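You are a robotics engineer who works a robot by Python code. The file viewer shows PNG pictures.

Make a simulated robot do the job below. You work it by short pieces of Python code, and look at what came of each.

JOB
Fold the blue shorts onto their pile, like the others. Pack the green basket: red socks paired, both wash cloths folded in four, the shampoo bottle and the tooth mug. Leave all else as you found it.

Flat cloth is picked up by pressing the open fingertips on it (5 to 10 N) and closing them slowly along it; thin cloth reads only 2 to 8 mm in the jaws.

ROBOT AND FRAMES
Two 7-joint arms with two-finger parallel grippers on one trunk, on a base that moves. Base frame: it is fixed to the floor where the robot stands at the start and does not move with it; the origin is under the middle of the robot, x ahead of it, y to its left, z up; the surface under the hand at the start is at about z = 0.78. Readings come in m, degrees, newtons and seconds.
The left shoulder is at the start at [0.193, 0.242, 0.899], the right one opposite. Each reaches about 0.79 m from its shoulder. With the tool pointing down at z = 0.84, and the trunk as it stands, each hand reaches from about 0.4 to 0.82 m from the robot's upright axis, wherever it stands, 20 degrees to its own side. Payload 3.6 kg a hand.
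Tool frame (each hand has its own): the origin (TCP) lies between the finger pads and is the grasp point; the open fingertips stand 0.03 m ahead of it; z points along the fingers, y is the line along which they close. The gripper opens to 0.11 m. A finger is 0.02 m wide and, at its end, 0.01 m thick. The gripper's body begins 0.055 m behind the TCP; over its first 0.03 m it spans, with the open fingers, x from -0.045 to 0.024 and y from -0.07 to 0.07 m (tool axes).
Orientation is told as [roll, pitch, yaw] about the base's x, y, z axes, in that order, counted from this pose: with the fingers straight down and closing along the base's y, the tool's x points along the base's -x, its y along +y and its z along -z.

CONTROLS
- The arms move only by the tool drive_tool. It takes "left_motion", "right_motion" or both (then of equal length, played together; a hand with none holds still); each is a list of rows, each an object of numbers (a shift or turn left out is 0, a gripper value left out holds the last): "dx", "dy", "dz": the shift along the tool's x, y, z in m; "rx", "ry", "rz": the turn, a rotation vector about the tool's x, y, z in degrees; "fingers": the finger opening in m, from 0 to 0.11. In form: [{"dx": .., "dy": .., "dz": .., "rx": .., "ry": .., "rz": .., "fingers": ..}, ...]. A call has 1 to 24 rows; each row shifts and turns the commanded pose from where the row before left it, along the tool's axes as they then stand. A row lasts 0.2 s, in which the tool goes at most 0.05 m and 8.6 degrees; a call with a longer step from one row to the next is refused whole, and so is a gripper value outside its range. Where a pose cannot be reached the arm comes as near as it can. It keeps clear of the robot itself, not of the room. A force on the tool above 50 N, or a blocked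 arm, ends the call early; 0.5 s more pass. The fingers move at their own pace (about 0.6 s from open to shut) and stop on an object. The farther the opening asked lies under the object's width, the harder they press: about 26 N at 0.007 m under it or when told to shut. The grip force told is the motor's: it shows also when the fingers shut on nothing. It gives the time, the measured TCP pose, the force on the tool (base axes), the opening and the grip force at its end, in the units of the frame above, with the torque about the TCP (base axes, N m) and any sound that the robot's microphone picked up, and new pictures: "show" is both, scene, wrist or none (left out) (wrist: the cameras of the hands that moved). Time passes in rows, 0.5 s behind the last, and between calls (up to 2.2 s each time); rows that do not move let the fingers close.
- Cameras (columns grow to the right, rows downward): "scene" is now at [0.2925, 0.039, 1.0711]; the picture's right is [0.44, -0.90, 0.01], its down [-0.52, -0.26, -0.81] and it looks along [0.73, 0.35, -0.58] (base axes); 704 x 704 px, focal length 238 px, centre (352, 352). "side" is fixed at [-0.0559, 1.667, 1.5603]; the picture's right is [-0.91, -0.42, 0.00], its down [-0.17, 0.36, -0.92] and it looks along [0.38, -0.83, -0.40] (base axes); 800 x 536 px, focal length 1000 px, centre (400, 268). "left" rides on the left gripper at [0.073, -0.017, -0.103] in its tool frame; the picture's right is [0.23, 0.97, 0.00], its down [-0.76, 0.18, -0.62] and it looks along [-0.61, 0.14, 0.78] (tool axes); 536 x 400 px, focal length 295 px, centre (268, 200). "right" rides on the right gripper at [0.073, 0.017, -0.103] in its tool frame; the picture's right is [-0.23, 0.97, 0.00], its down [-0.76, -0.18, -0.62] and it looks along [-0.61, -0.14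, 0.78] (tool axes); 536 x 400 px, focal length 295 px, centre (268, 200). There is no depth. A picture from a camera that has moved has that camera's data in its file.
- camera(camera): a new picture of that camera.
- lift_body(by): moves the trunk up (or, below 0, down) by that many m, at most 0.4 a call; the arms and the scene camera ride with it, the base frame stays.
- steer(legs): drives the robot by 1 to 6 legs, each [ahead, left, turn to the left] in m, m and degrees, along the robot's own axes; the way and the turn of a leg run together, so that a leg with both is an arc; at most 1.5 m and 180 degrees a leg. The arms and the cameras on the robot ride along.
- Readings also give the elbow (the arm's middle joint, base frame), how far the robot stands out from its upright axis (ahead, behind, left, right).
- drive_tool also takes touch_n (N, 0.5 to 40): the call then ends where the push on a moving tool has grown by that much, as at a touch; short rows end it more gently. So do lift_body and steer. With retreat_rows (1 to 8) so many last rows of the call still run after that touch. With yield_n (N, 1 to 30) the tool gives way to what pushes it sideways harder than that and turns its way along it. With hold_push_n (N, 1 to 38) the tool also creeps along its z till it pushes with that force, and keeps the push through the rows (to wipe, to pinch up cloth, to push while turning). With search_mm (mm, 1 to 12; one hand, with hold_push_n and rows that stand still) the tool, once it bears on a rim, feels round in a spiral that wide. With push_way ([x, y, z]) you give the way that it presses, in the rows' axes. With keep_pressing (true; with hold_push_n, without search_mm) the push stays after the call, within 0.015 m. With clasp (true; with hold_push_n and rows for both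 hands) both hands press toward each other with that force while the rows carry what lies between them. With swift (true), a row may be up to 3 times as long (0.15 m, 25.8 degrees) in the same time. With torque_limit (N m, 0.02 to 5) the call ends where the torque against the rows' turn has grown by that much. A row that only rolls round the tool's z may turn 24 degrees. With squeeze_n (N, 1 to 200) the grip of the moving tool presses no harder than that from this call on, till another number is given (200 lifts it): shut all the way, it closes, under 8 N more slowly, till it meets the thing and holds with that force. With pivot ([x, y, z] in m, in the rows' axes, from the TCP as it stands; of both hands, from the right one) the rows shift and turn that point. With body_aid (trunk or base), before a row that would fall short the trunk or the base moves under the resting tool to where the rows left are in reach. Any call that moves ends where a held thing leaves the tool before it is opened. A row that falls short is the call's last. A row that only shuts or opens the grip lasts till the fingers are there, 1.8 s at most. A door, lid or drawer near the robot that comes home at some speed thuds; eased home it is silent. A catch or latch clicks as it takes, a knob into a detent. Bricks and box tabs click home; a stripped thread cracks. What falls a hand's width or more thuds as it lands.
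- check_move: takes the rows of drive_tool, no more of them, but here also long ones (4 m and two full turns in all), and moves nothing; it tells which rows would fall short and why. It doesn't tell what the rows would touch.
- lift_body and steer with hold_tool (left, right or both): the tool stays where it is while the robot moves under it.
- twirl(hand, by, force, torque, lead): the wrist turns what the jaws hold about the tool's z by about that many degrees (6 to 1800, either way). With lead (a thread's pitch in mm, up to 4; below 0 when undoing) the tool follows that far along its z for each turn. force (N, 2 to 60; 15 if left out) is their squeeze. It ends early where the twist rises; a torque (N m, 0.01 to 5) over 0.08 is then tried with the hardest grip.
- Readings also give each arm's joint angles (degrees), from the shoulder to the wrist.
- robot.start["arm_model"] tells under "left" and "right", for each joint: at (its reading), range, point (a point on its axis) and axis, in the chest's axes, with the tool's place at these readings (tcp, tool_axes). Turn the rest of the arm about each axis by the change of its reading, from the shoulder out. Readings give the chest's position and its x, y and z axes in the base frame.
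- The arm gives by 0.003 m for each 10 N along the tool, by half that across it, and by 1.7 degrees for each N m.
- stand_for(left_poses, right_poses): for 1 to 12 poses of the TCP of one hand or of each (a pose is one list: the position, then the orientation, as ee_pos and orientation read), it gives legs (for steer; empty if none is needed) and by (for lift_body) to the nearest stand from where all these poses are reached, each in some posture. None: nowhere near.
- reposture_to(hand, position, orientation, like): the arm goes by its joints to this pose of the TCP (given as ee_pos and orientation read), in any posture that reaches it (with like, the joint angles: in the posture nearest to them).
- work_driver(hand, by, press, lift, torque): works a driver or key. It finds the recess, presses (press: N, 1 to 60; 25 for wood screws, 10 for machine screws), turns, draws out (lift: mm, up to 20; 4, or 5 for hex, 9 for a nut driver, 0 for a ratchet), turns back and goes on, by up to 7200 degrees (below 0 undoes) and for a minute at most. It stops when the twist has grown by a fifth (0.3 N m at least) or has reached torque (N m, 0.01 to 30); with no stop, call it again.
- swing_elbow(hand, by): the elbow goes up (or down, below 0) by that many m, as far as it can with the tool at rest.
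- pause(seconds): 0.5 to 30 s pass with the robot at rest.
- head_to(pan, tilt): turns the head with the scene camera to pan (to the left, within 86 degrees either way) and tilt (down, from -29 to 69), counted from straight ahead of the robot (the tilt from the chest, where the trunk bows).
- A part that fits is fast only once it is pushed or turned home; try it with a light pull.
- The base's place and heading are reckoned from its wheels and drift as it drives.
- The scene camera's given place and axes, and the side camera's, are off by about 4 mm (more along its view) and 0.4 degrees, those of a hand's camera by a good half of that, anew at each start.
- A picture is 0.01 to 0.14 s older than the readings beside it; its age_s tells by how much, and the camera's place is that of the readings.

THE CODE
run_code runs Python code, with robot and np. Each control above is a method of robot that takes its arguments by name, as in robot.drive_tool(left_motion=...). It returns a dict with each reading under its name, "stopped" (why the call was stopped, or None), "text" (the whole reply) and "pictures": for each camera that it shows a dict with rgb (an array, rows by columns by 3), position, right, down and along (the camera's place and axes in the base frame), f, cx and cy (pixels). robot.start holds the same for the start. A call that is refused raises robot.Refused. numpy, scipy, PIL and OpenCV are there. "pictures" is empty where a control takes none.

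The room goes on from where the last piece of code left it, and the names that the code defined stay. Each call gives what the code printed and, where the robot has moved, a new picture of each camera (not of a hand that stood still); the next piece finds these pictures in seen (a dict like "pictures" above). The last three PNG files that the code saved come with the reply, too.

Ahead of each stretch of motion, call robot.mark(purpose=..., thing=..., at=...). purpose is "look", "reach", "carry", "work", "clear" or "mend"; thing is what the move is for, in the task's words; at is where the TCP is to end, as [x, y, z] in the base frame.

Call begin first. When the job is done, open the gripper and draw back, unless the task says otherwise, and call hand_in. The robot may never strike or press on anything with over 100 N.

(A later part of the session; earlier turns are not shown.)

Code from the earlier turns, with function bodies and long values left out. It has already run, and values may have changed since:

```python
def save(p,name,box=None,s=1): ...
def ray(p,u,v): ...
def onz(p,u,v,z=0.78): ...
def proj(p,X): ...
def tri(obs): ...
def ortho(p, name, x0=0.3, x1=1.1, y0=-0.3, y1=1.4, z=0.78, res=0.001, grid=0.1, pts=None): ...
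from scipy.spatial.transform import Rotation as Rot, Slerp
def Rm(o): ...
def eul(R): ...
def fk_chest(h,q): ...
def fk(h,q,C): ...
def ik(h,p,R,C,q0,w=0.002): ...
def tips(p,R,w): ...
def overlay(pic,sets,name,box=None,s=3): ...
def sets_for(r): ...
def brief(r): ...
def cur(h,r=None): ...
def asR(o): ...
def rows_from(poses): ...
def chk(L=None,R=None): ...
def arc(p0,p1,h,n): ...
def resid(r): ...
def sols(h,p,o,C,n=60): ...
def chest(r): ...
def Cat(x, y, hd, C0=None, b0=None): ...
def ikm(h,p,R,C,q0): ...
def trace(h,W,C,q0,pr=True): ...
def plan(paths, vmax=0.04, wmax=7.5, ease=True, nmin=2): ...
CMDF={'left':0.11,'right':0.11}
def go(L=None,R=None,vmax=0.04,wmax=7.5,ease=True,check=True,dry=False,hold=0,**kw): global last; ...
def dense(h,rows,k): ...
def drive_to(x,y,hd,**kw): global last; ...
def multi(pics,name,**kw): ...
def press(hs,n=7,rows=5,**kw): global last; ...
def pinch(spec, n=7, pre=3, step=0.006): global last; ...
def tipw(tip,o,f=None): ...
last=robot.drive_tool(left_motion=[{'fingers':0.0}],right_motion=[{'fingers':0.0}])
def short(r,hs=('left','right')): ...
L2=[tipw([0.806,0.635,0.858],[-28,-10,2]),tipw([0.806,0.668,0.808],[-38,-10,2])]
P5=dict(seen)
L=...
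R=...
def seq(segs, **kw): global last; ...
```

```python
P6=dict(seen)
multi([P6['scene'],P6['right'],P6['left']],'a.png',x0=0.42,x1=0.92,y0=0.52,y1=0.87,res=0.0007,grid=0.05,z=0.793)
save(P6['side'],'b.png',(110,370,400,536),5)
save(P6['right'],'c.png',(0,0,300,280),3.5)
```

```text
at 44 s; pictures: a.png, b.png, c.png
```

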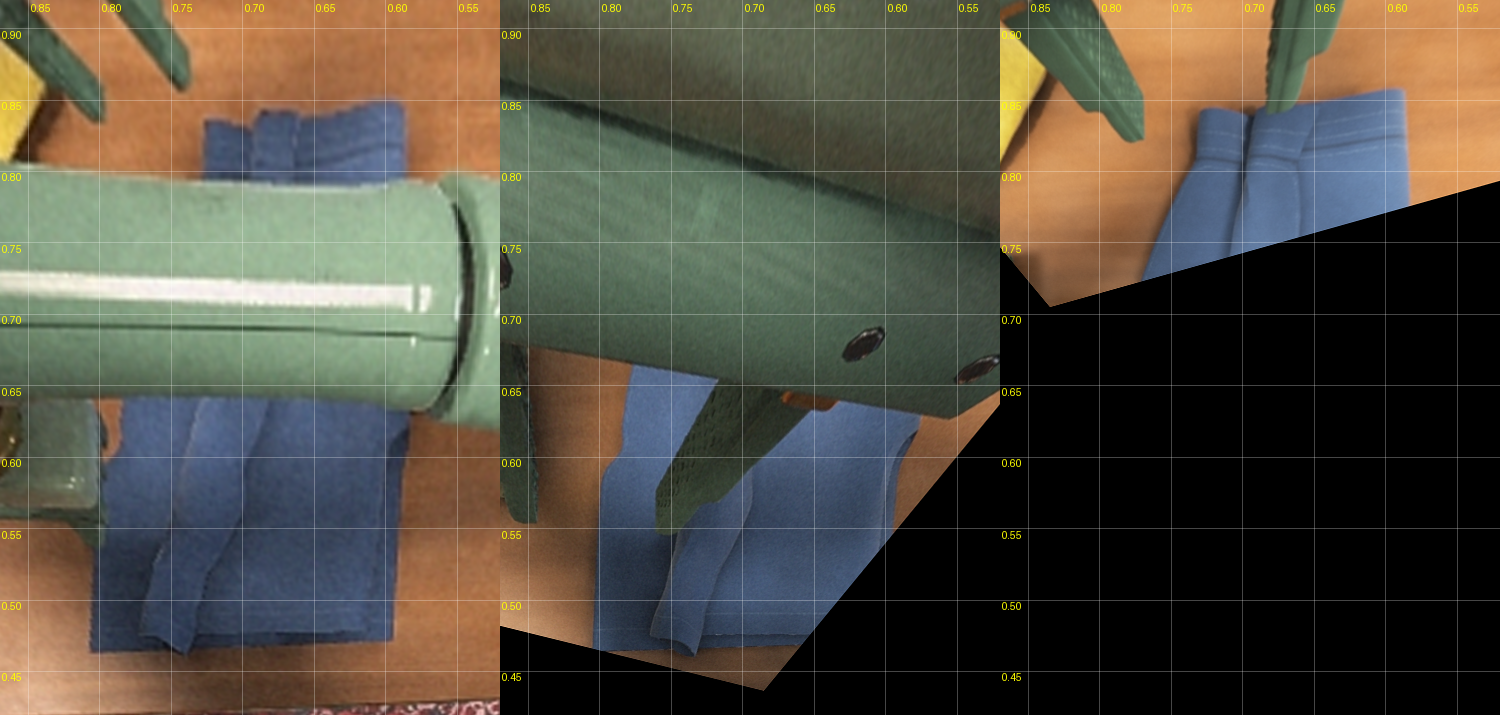

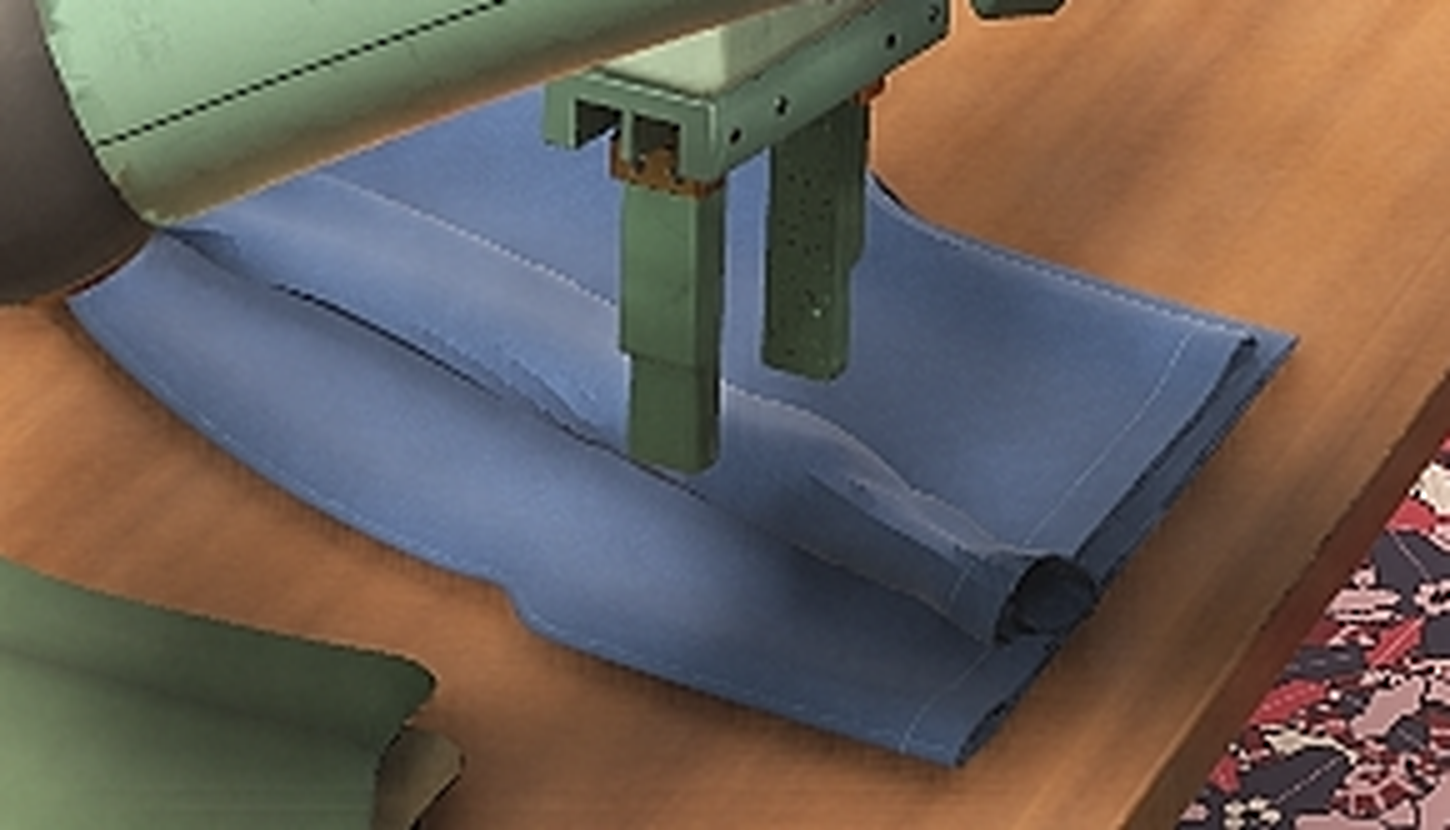

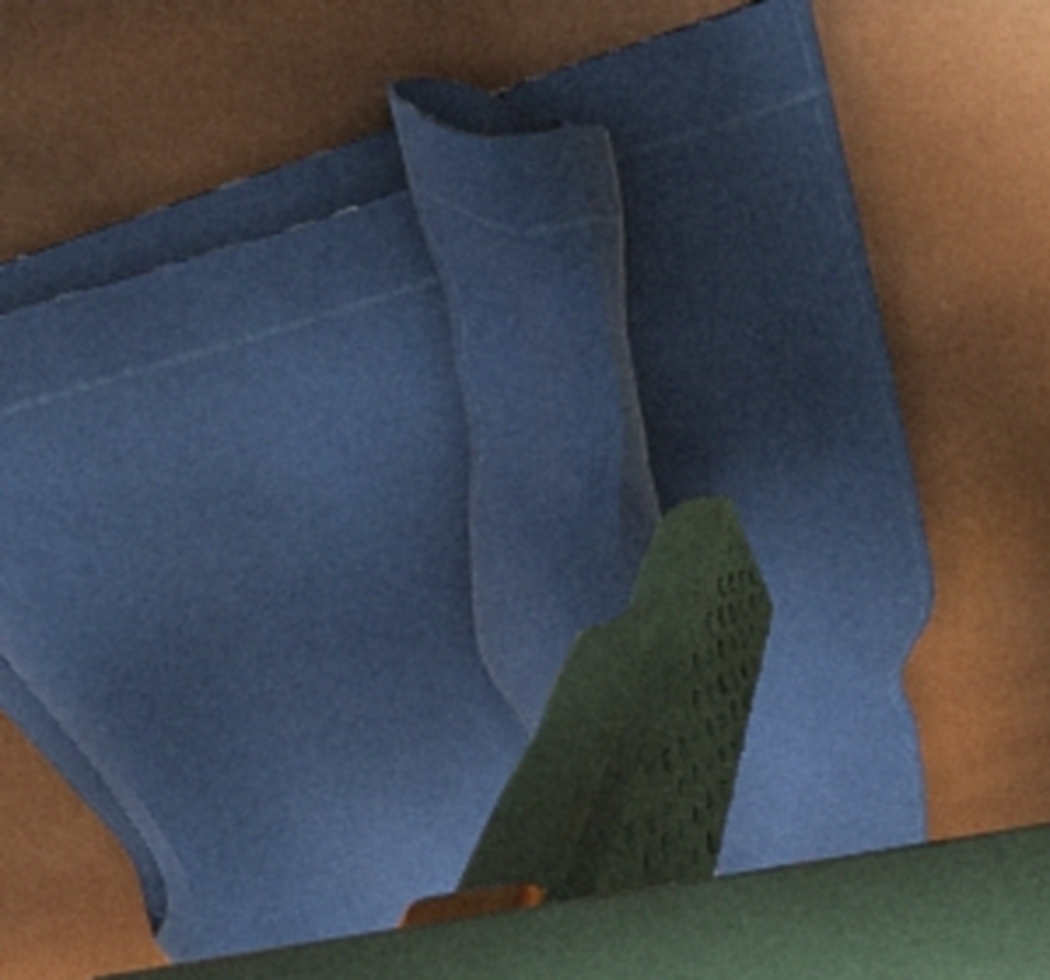

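```python
robot.mark(purpose="mend",thing="blue shorts",at=[0.545,0.675,0.86])
r=go(L=[([0.755,0.57,0.90],[0,0,-100],0.10)],R=[([0.56,0.70,0.92],[3,0,35],0.07),([0.545,0.605,0.90],[0,0,80],0.10)][-1:])
if r: r=drive_to(0.225,0.665,-0.6)
```

```text
t=47.4 stop=None 
  left p=[0.7551, 0.5695, 0.9005] o=[0.1, 0.0, -100.0] F=[0.0, 0.1, -0.1] w=0.1012 gf=0.0 q=[84, 3, -79, 70, 110, -115, 4]
  right p=[0.5456, 0.6052, 0.9004] o=[-0.2, -0.2, 80.1] F=[-0.1, 0.4, -0.1] w=0.0983 gf=0.0 q=[70, 9, -78, 120, 120, -140, 76]
  >> left joints allow a turn about the tool's z of: [180.0, -200.0]
  >> right joints allow a turn about the tool's z of: [110.0, -260.0]
t=48.8 stop=None 
  left p=[0.7601, 0.6411, 0.9] o=[0.0, -0.1, -99.8] F=[0.0, 0.0, -0.4] w=0.1012 gf=0.1 q=[84, 3, -79, 70, 110, -115, 4]
  right p=[0.5503, 0.6759, 0.9004] o=[-0.2, -0.1, 80.1] F=[-0.1, 0.1, -0.4] w=0.0983 gf=0.0 q=[70, 9, -78, 120, 120, -140, 76]
  base [0.2279, 0.6682, -0.5]
at 49 s; pictures: scene, right, left, side
```

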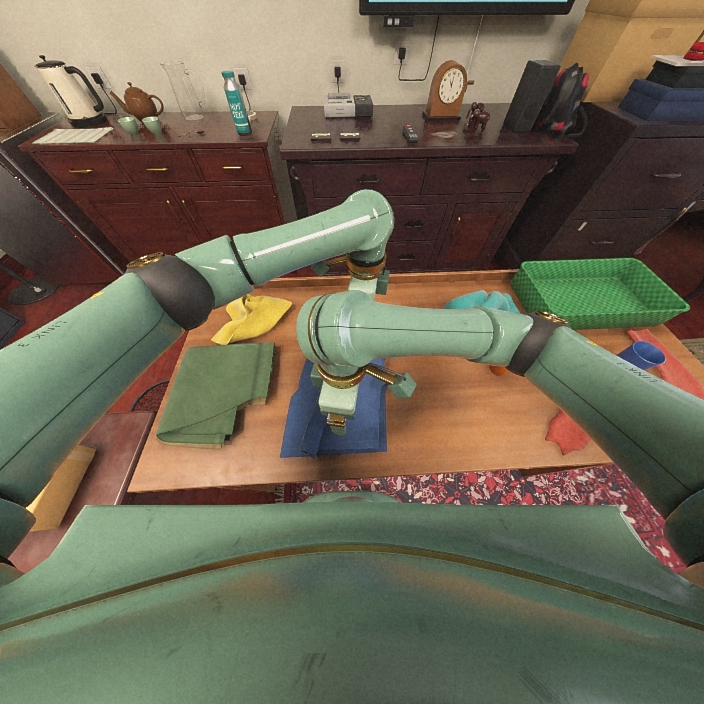

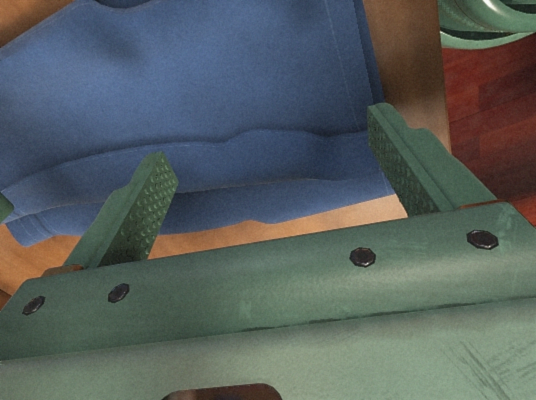

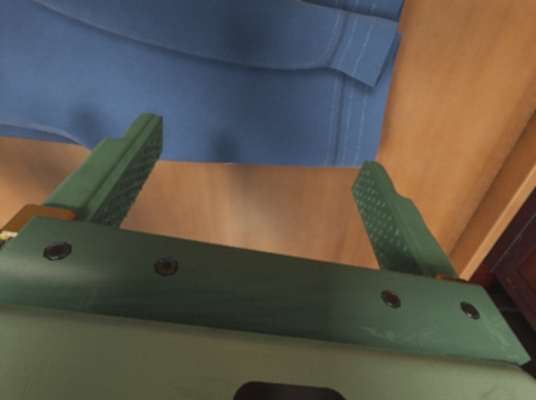

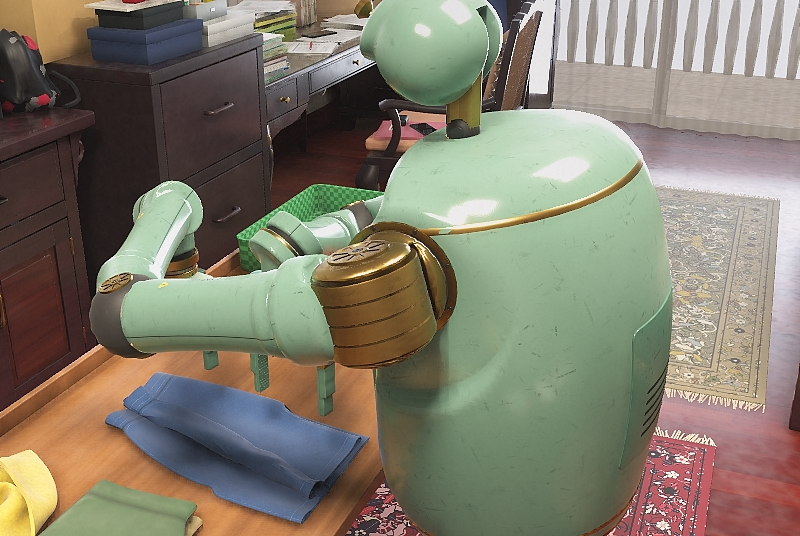

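```python
P7=dict(seen)
multi([P7['scene'],P7['right'],P7['left']],'a.png',x0=0.42,x1=0.92,y0=0.52,y1=0.87,res=0.0007,grid=0.05,z=0.795)
save(P7['side'],'b.png',(95,360,385,536),5)
```

```text
at 49 s; pictures: a.png, b.png
```

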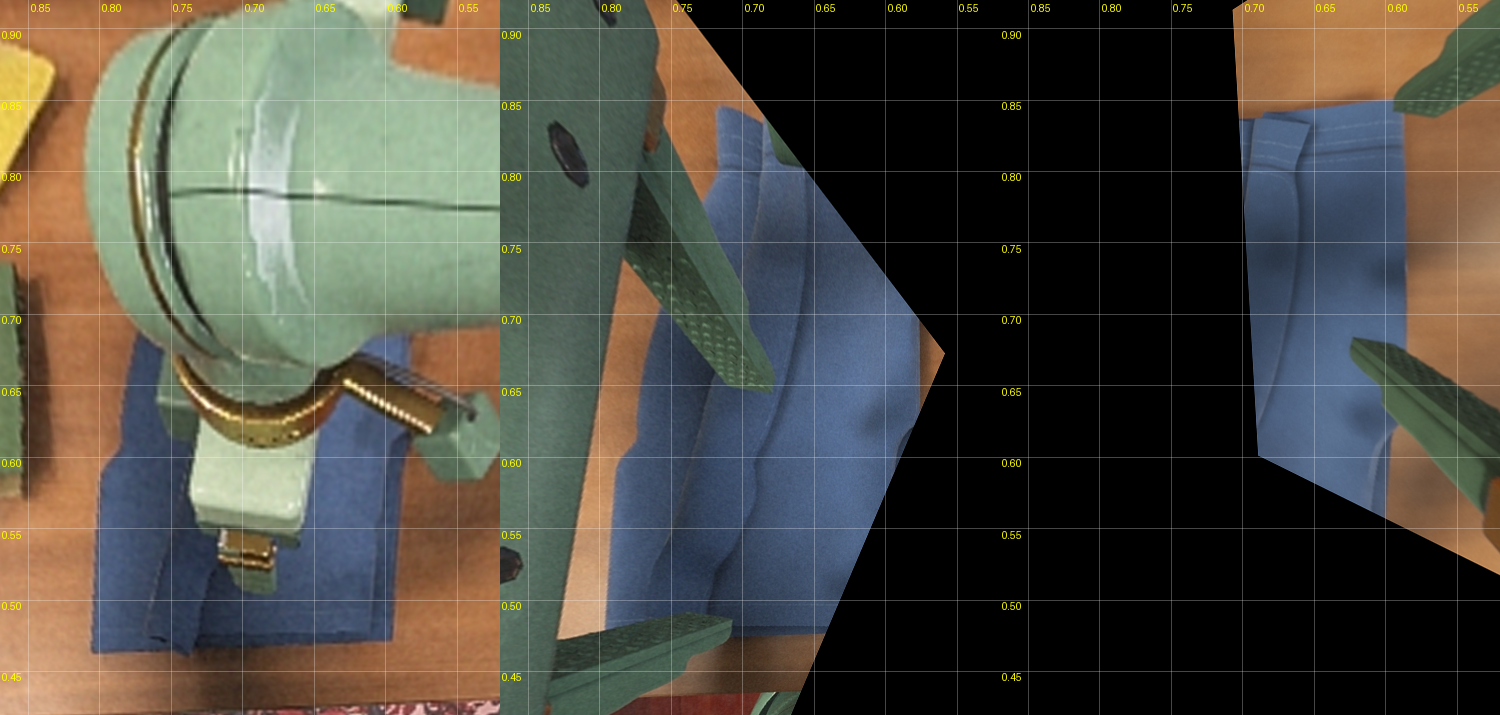

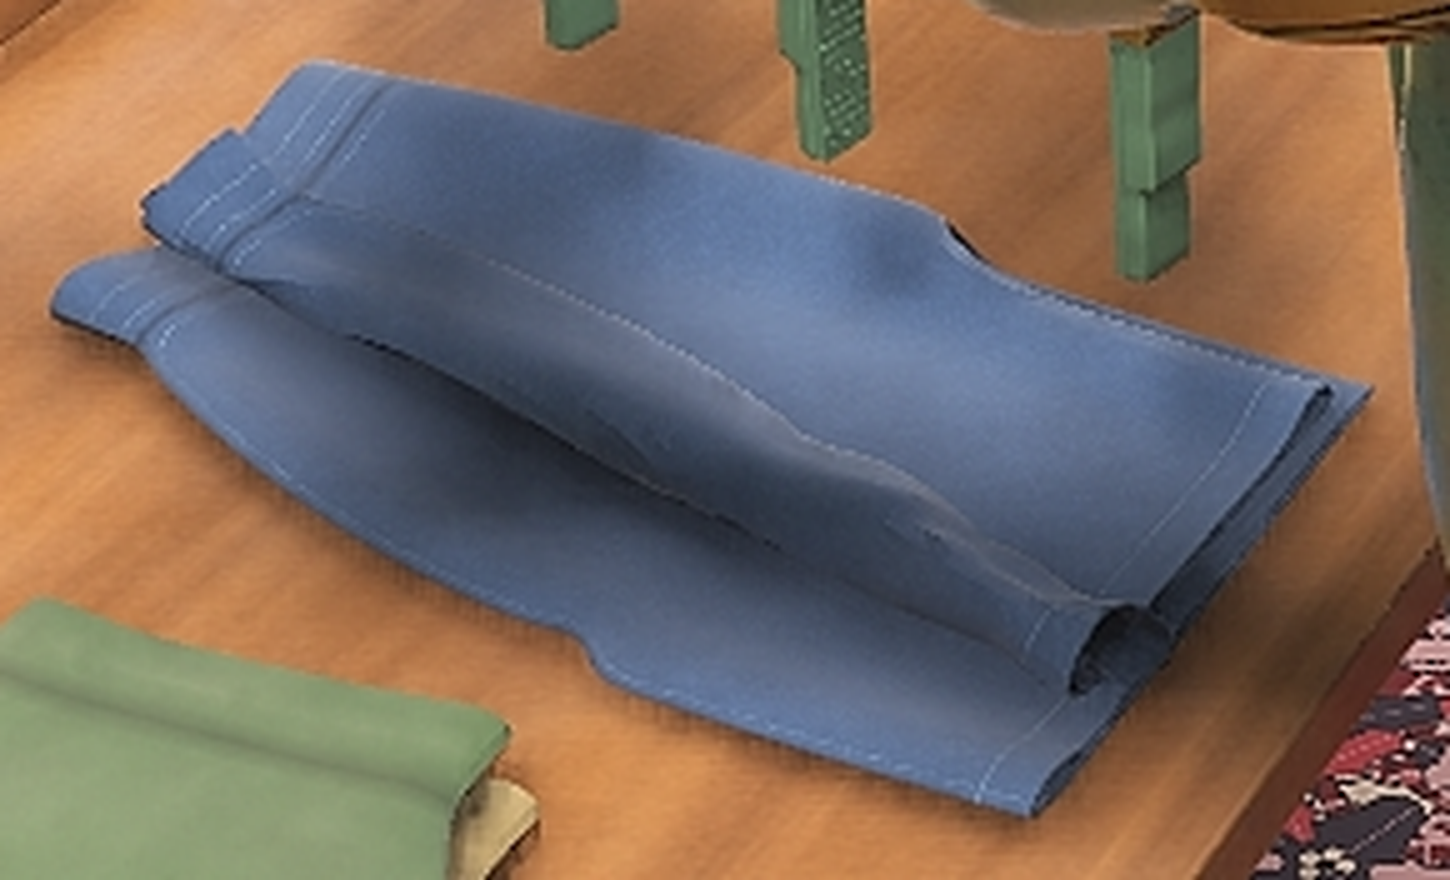

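```python
CMDF['left']=0.1012;CMDF['right']=0.0983
r=go(L=[([0.755,0.635,0.826],[0,0,-96])],R=[([0.555,0.680,0.826],[0,0,78])],vmax=0.03)
if r: r=press(['left','right'],2,7)
```

```text
t=50.3 stop=None 
  left p=[0.7547, 0.6346, 0.8264] o=[0.2, 0.2, -96.1] F=[0.0, -0.2, -0.1] w=0.1012 gf=0.0 q=[77, 1, -81, 65, 99, -106, 1]
  right p=[0.5542, 0.6787, 0.8258] o=[0.0, 0.0, 78.2] F=[-0.4, 0.2, -0.1] w=0.0983 gf=0.1 q=[58, 10, -80, 113, 101, -134, 64]
  >> left joints allow a turn about the tool's z of: [170.0, -170.0]
  >> right joints allow a turn about the tool's z of: [110.0, -240.0]
t=52.0 stop=None 
  left p=[0.7557, 0.6353, 0.8209] o=[0.2, 0.2, -96.1] F=[-0.3, -0.2, 0.1] w=0.1012 gf=0.1 q=[76, 0, -81, 64, 98, -106, 0]
  right p=[0.5544, 0.6791, 0.8211] o=[0.0, 0.1, 78.1] F=[-0.1, 0.1, -0.1] w=0.0983 gf=0.0 q=[58, 10, -80, 112, 100, -134, 64]
  >> left_mean force: [-0.06, -0.13, -0.05]
  >> right_mean force: [-0.18, 0.11, -0.05]
  >> left joints allow a turn about the tool's z of: [170.0, -170.0]
  >> right joints allow a turn about the tool's z of: [110.0, -240.0]
at 52 s; pictures: scene, right, left, side
```

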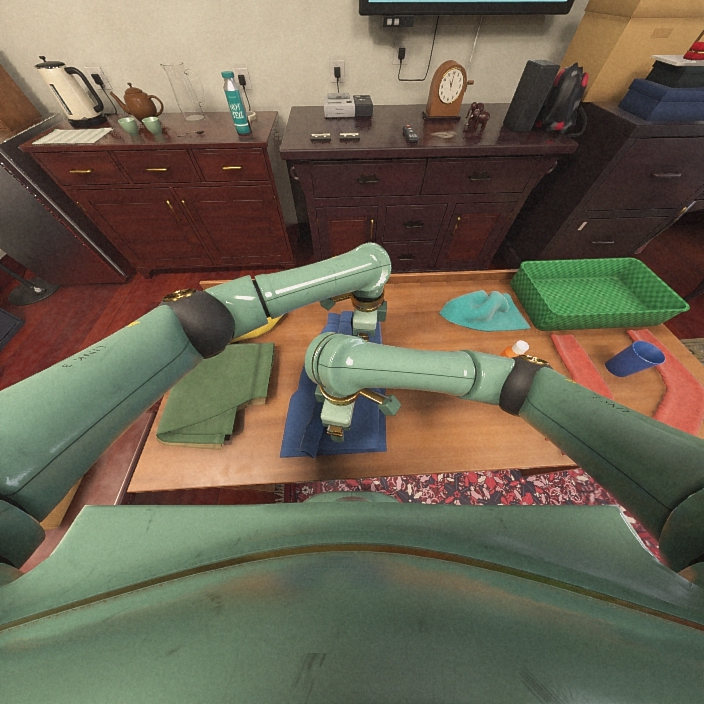

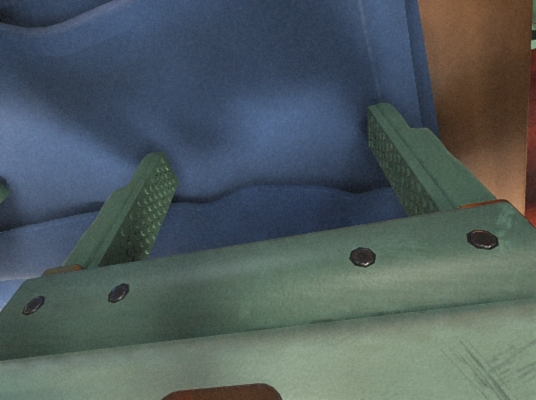

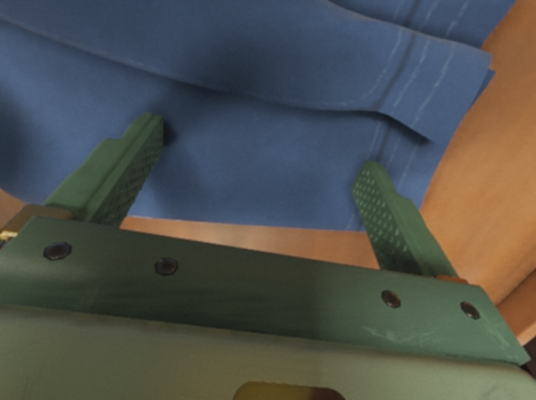

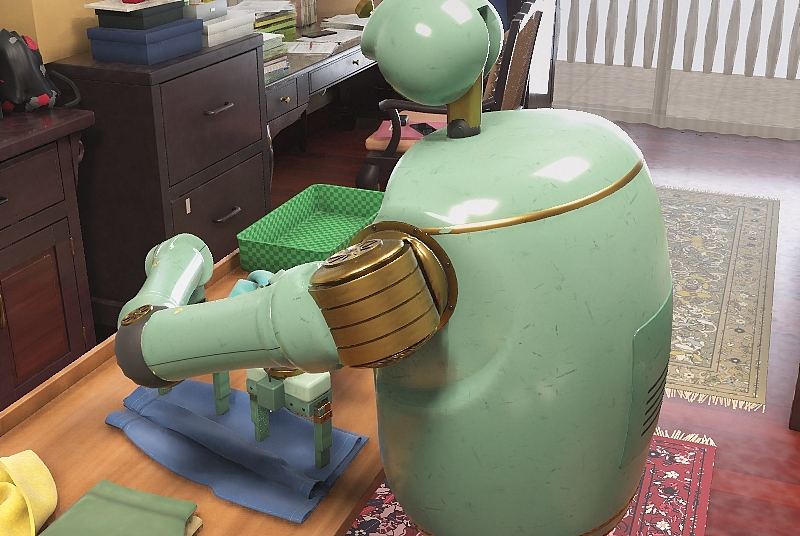

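```python
robot.mark(purpose="mend",thing="blue shorts",at=[0.56,0.82,0.821])
r=go(L=[([0.760,0.705,0.8215],[0,0,-96])],R=[([0.562,0.75,0.8215],[0,0,80])],vmax=0.014)
```

```text
t=54.0 stop=None 
  left p=[0.7597, 0.7051, 0.8218] o=[-0.3, 0.1, -96.2] F=[-0.3, -0.4, 0.1] w=0.0994 gf=0.0 q=[76, 12, -80, 75, 100, -107, -1]
  right p=[0.5614, 0.7494, 0.8224] o=[-0.1, -0.1, 80.0] F=[-0.2, 0.0, -0.2] w=0.0983 gf=0.0 q=[58, -3, -80, 98, 98, -133, 60]
  >> left joints allow a turn about the tool's z of: [170.0, -200.0]
  >> right joints allow a turn about the tool's z of: [110.0, -240.0]
at 54 s; pictures: scene, right, left, side
```

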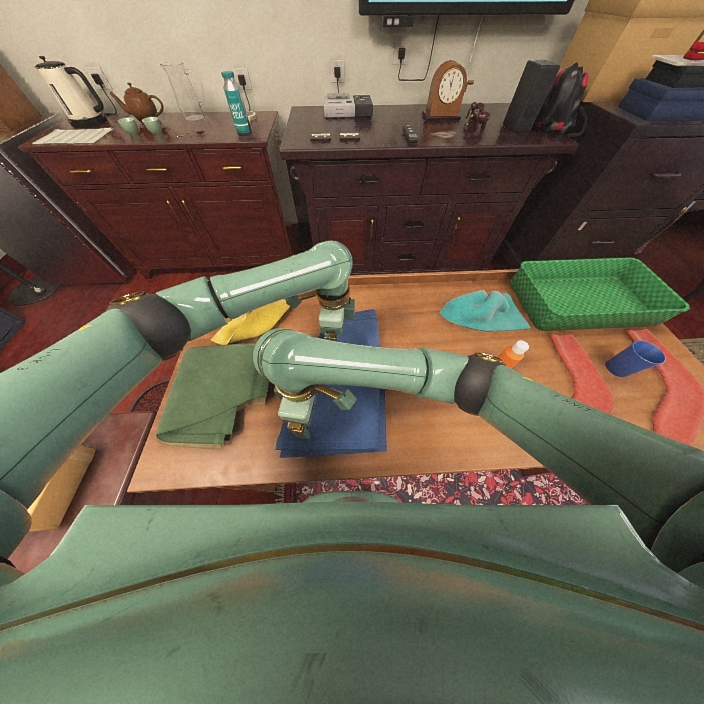

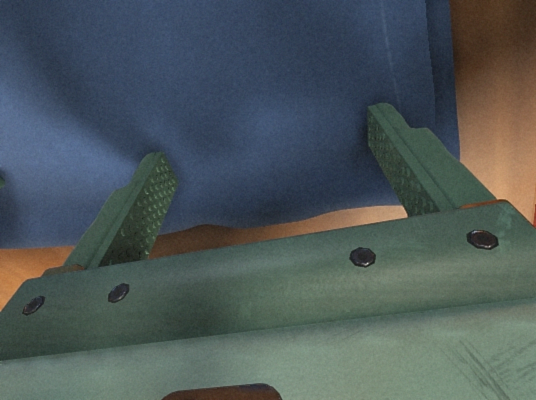

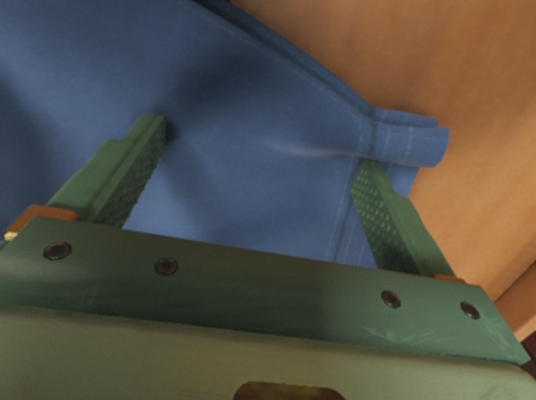

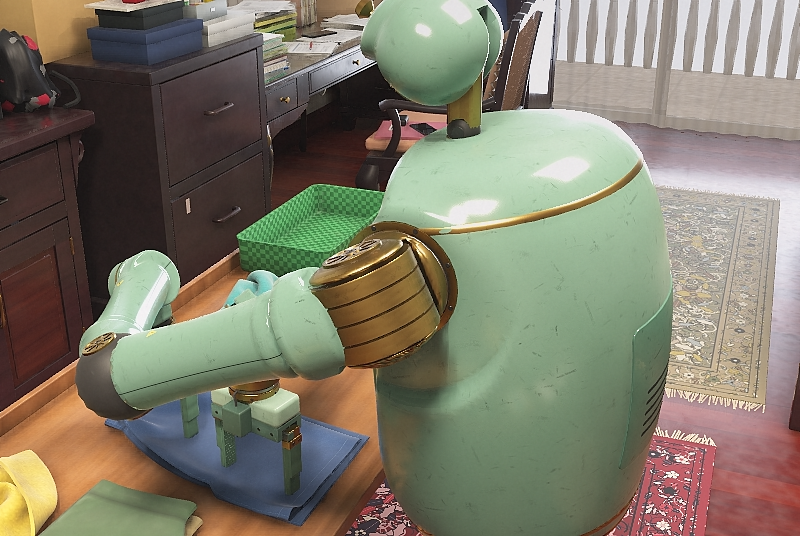

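```python
CMDF['left']=0.0994
robot.mark(purpose="reach",thing="blue shorts",at=[0.52,0.775,0.91])
r=go(L=[([0.762,0.728,0.824],[0,0,-96],0.0994),([0.74,0.765,0.88],[0,0,-95],0.08),([0.58,0.76,0.91],[0,0,-90],0.05)],
     R=[([0.563,0.758,0.832],[0,0,81],0.0983),([0.565,0.70,0.89],[0,0,84],0.08),([0.57,0.57,0.91],[0,0,90],0.05)],vmax=0.035)
if r: r=drive_to(0.19,0.705,-0.5)
```

```text
t=56.5 stop=None 
  left p=[0.5799, 0.7595, 0.909] o=[0.2, -0.2, -89.8] F=[-0.1, -0.1, 0.0] w=0.0500 gf=0.0 q=[87, 33, -89, 130, 114, -112, 44]
  right p=[0.5703, 0.5701, 0.9093] o=[-0.1, -0.3, 89.7] F=[-0.3, 0.1, -0.3] w=0.0493 gf=0.0 q=[69, 30, -72, 131, 122, -138, 56]
  >> left joints allow a turn about the tool's z of: [240.0, -140.0]
  >> right joints allow a turn about the tool's z of: [130.0, -240.0]
t=57.8 stop=None 
  left p=[0.5419, 0.7977, 0.9092] o=[0.2, -0.2, -89.7] F=[-0.1, 0.0, -0.2] w=0.0500 gf=0.1 q=[87, 33, -89, 130, 114, -112, 44]
  right p=[0.5333, 0.6083, 0.9098] o=[-0.2, -0.2, 89.8] F=[-0.2, 0.1, -0.1] w=0.0493 gf=0.0 q=[69, 30, -72, 131, 122, -138, 56]
  base [0.1914, 0.7003, -0.5]
at 58 s; pictures: scene, right, left, side
```

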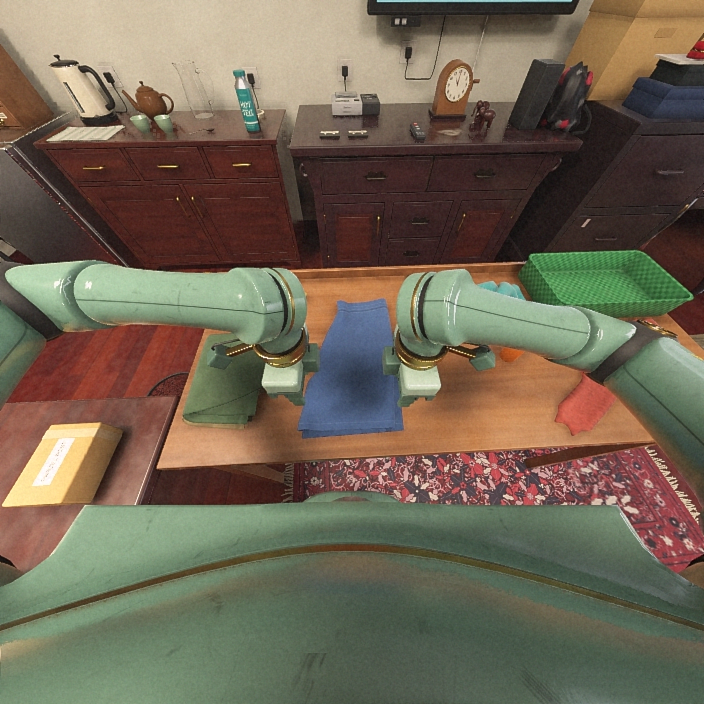

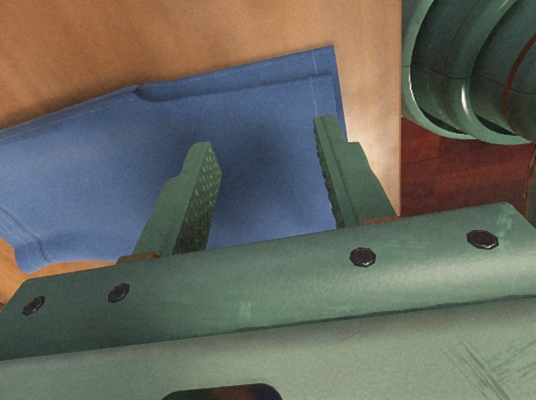

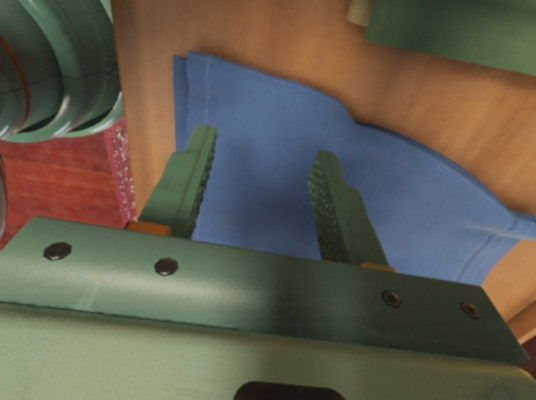

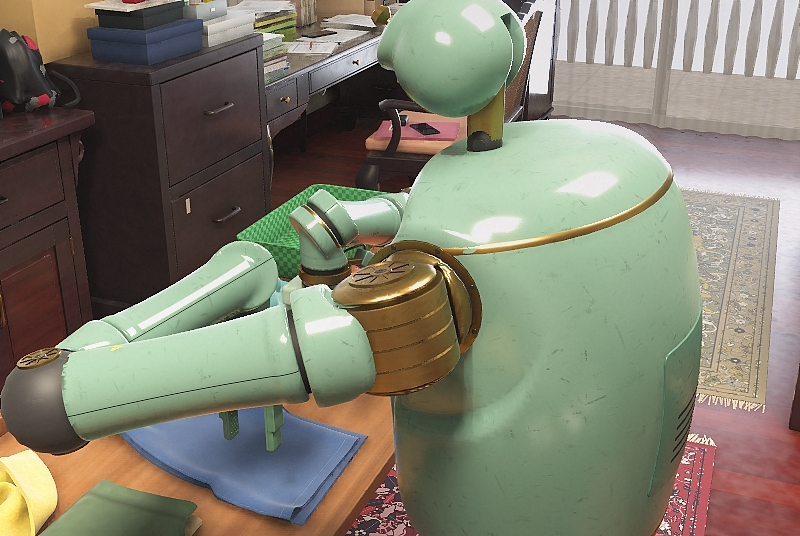

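```python
P8=dict(seen)
multi([P8['scene'],P8['right'],P8['left']],'a.png',x0=0.42,x1=0.92,y0=0.52,y1=0.87,res=0.0007,grid=0.05,z=0.788)
```

```text
at 58 s; pictures: a.png
```

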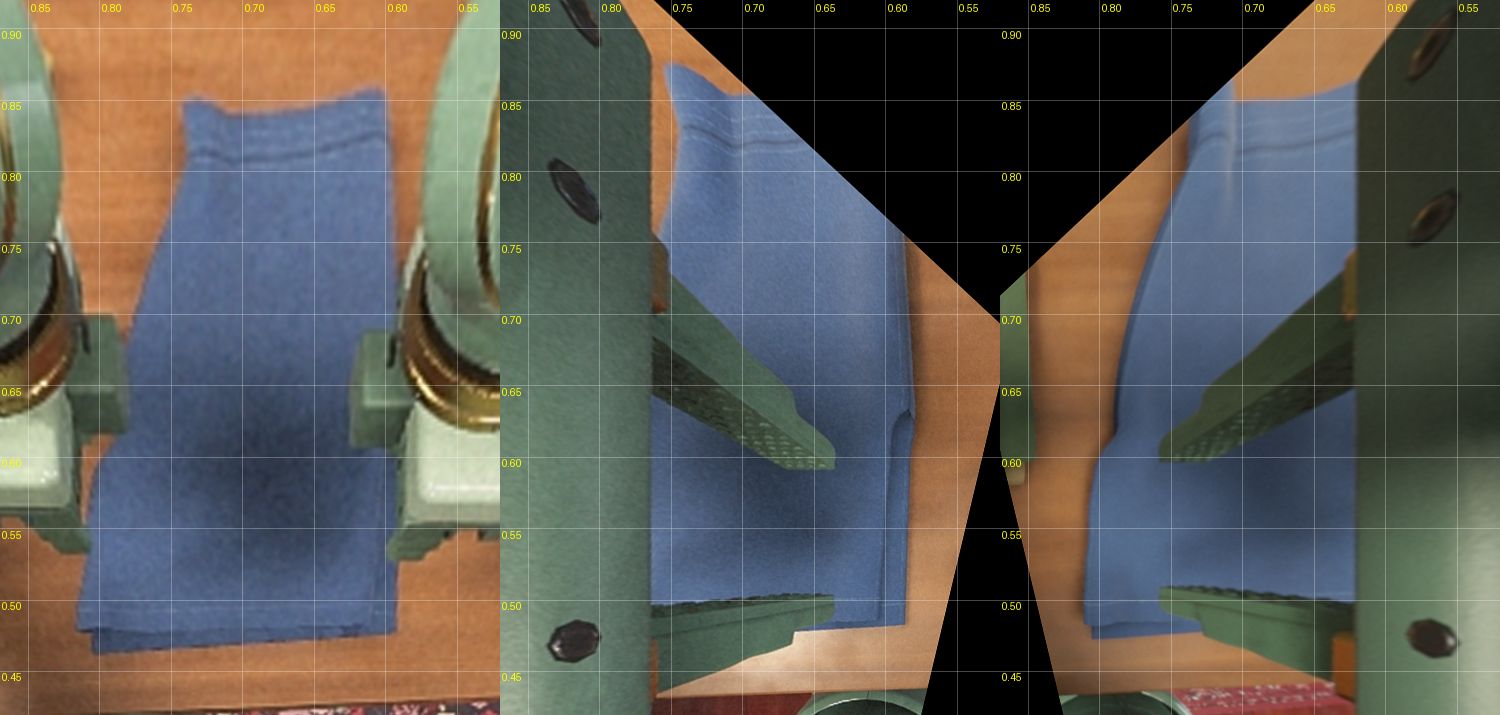

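```python
robot.mark(purpose="reach",thing="blue shorts",at=[0.519,0.78,0.818])
r=go(L=[([0.519,0.780,0.823],[0,0,-90],0.05)],R=[([0.520,0.630,0.823],[0,0,90],0.05)],vmax=0.03)
robot.mark(purpose="work",thing="blue shorts",at=[0.539,0.78,0.818])
if r: r=pinch({'left':0.02,'right':-0.02},n=7,pre=4)
```

```text
t=59.2 stop=None 
  left p=[0.5189, 0.7799, 0.823] o=[0.2, 0.0, -89.8] F=[0.0, 0.1, -0.1] w=0.0500 gf=0.0 q=[74, 29, -95, 125, 96, -109, 43]
  right p=[0.5195, 0.6301, 0.8228] o=[0.1, 0.0, 90.2] F=[-0.1, 0.2, 0.2] w=0.0493 gf=0.0 q=[51, 25, -72, 124, 102, -138, 47]
  >> left joints allow a turn about the tool's z of: [220.0, -130.0]
  >> right joints allow a turn about the tool's z of: [130.0, -230.0]
t=62.4 stop=None 
  left p=[0.538, 0.7791, 0.8138] o=[0.0, -0.1, -89.9] F=[-2.0, -0.7, 5.6] w=0.0083 gf=14.7 q=[73, 29, -94, 121, 95, -107, 38]
  right p=[0.5384, 0.6302, 0.8161] o=[0.1, -0.5, 90.2] F=[-2.7, 0.8, 7.5] w=0.0090 gf=26.2 q=[50, 24, -69, 120, 99, -136, 40]
  >> left_mean force: [-2.28, -0.31, 6.8]
  >> right_mean force: [-2.63, 0.58, 7.51]
  >> left joints allow a turn about the tool's z of: [210.0, -130.0]
  >> right joints allow a turn about the tool's z of: [130.0, -220.0]
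at 62 s; pictures: scene, right, left, side
```

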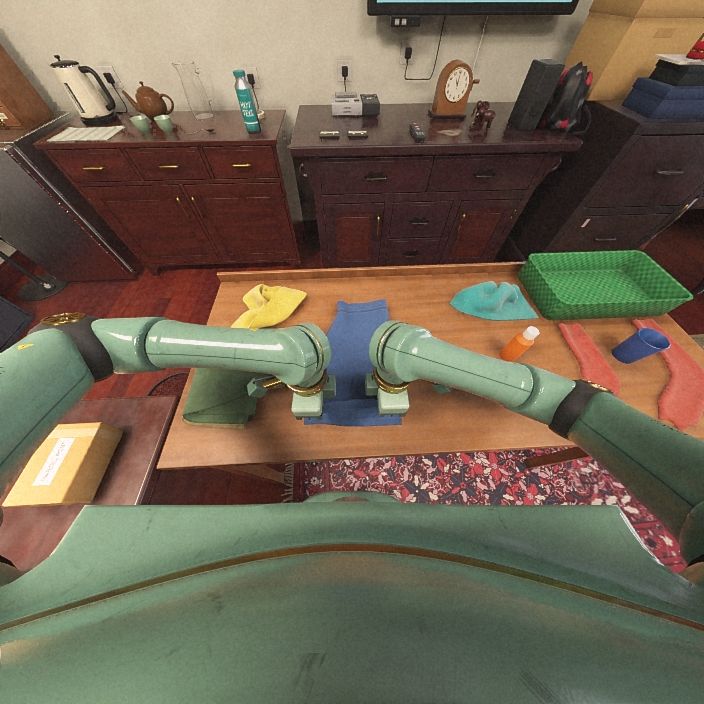

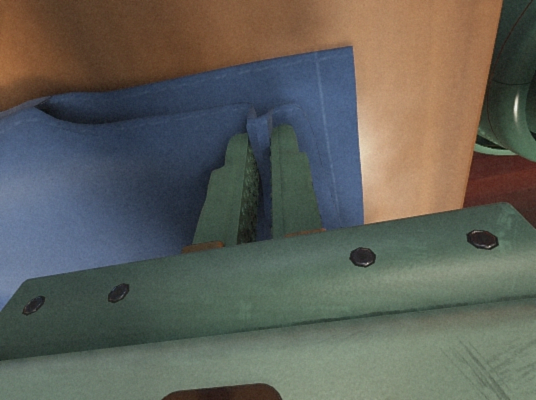

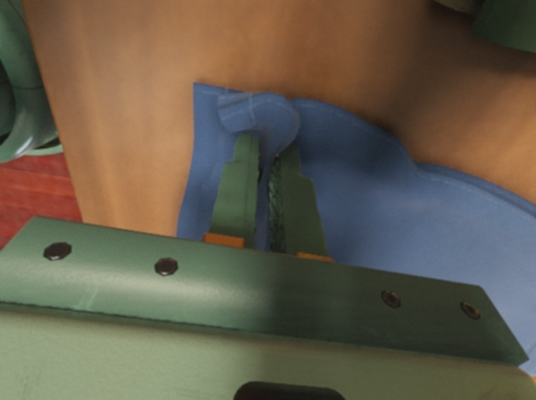

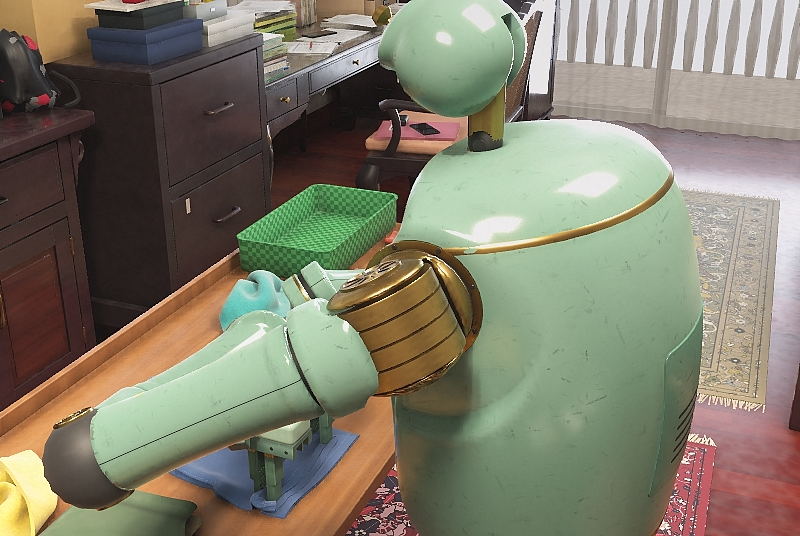

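```python
P9=dict(seen)
save(P9['right'],'a.png',(130,20,400,250),4)
save(P9['left'],'b.png',(150,50,420,260),4)
save(P9['side'],'c.png',(160,400,400,536),5)
```

```text
at 62 s; pictures: a.png, b.png, c.png
```

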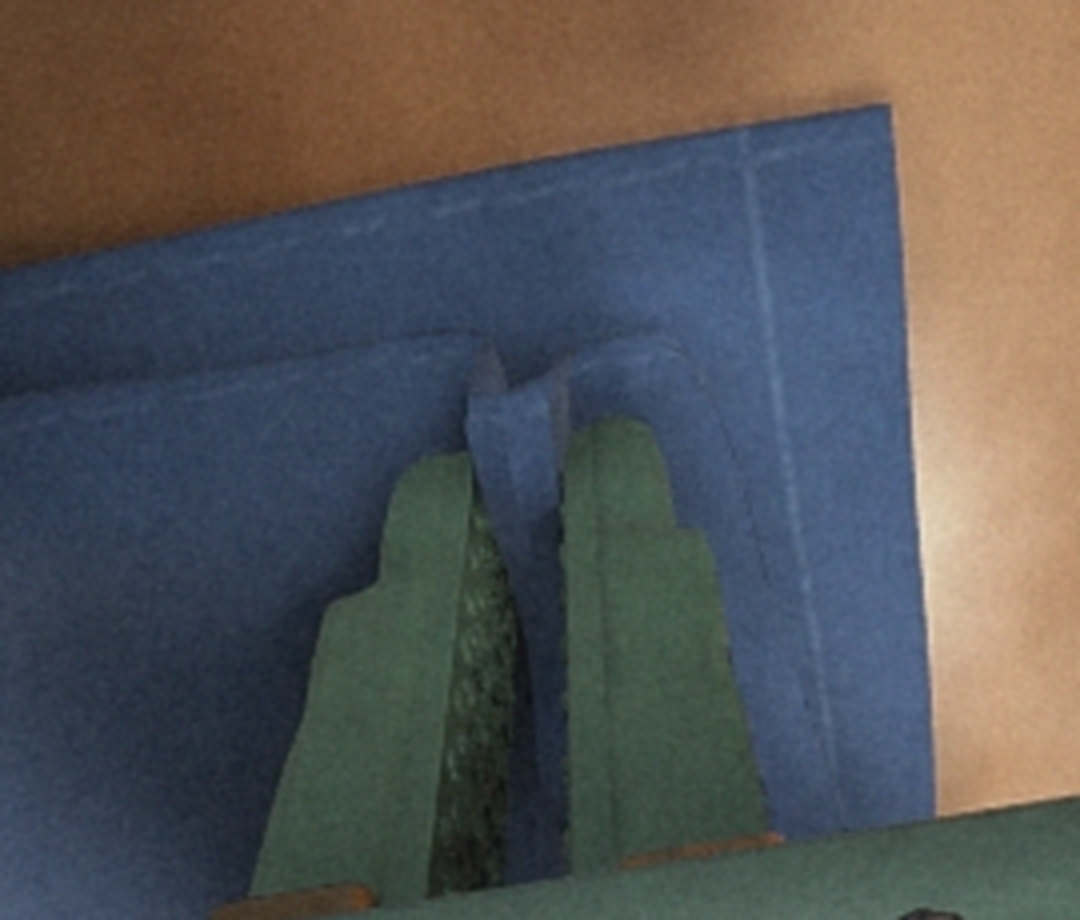

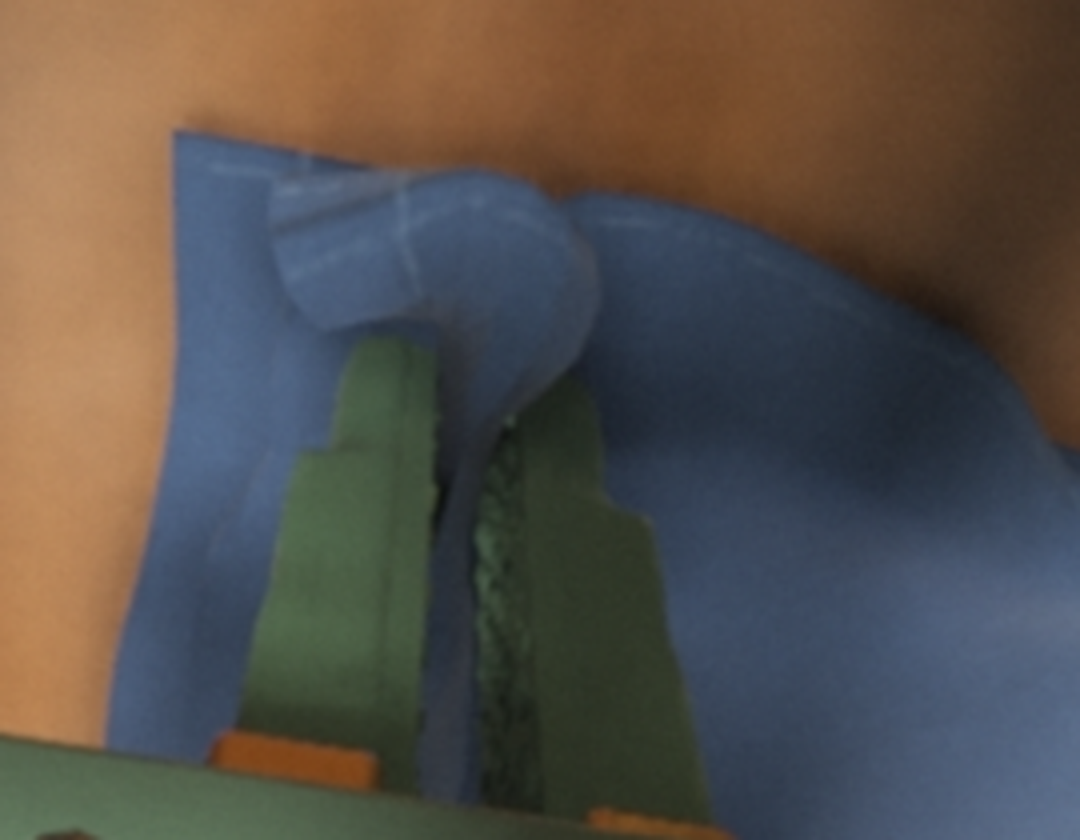

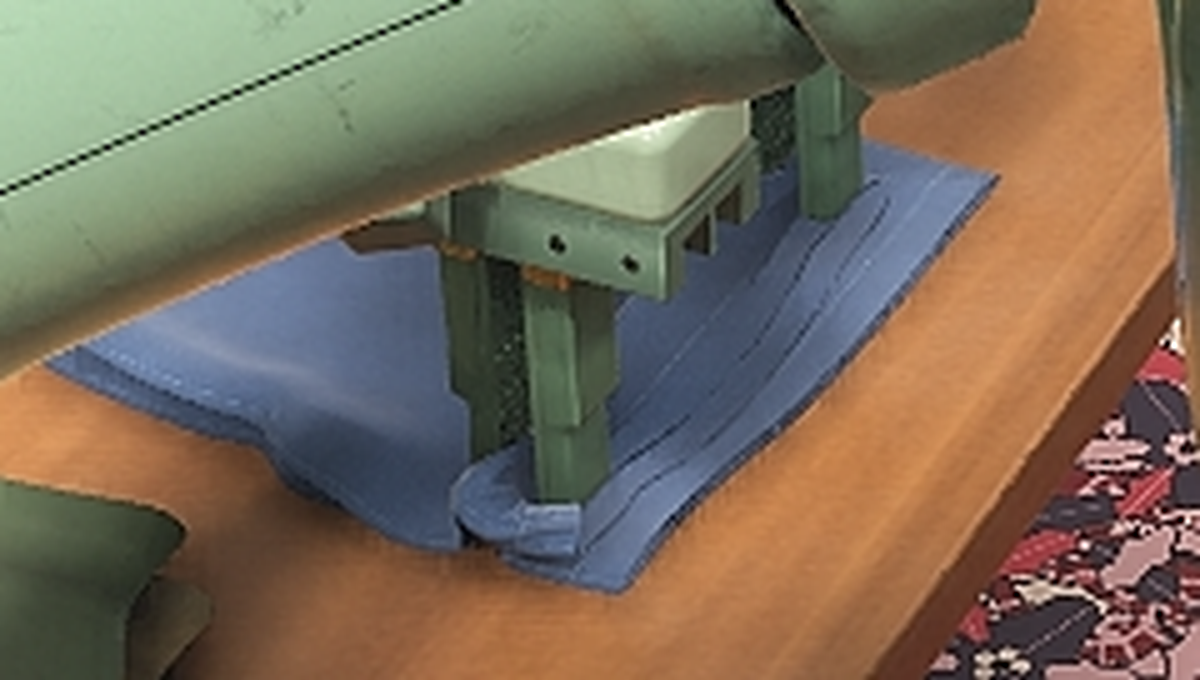

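```python
robot.mark(purpose="mend",thing="blue shorts",at=[0.495,0.78,0.825])
def ori(roll=0,pitch=0,yaw=0):
    # yaw first, then lean about the base x (roll) and y (pitch) axes
    return Rot.from_euler('y',pitch,degrees=True).as_matrix()@Rot.from_euler('x',roll,degrees=True).as_matrix()@Rm([0,0,yaw])
def tipw(tip,o,f=None):
    R=asR(o);return (np.array(tip,float)-0.03*R[:,2],R,f)
print(ori(0,-5,-90)[:,2])
r=seq([(6,{'left':([0.519,0.780,0.8148],[0,0,-90],0.05),'right':([0.520,0.630,0.817],[0,0,90],0.05)}),
       (2,{'left':([0.517,0.780,0.838],[0,0,-90],0.05),'right':([0.518,0.630,0.838],[0,0,90],0.05)}),
       (2,{'left':tipw([0.497,0.780,0.815],ori(0,-5,-90),0.06),'right':tipw([0.503,0.630,0.815],ori(0,-5,90),0.06)})])
```

```text
[ 0.08715574  0.         -0.9961947 ]
t=65.0 stop=None 
  left p=[0.4953, 0.7808, 0.8427] o=[4.9, 0.0, -90.1] F=[0.0, 0.2, -0.2] w=0.0598 gf=0.0 q=[77, 28, -99, 134, 94, -112, 54]
  right p=[0.5013, 0.6299, 0.8428] o=[-5.0, 0.5, 89.6] F=[0.1, 0.1, -0.1] w=0.0601 gf=0.1 q=[56, 26, -78, 132, 102, -140, 58]
  >> left joints allow a turn about the tool's z of: [230.0, -110.0]
  >> right joints allow a turn about the tool's z of: [110.0, -240.0]
at 65 s; pictures: scene, right, left, side
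```

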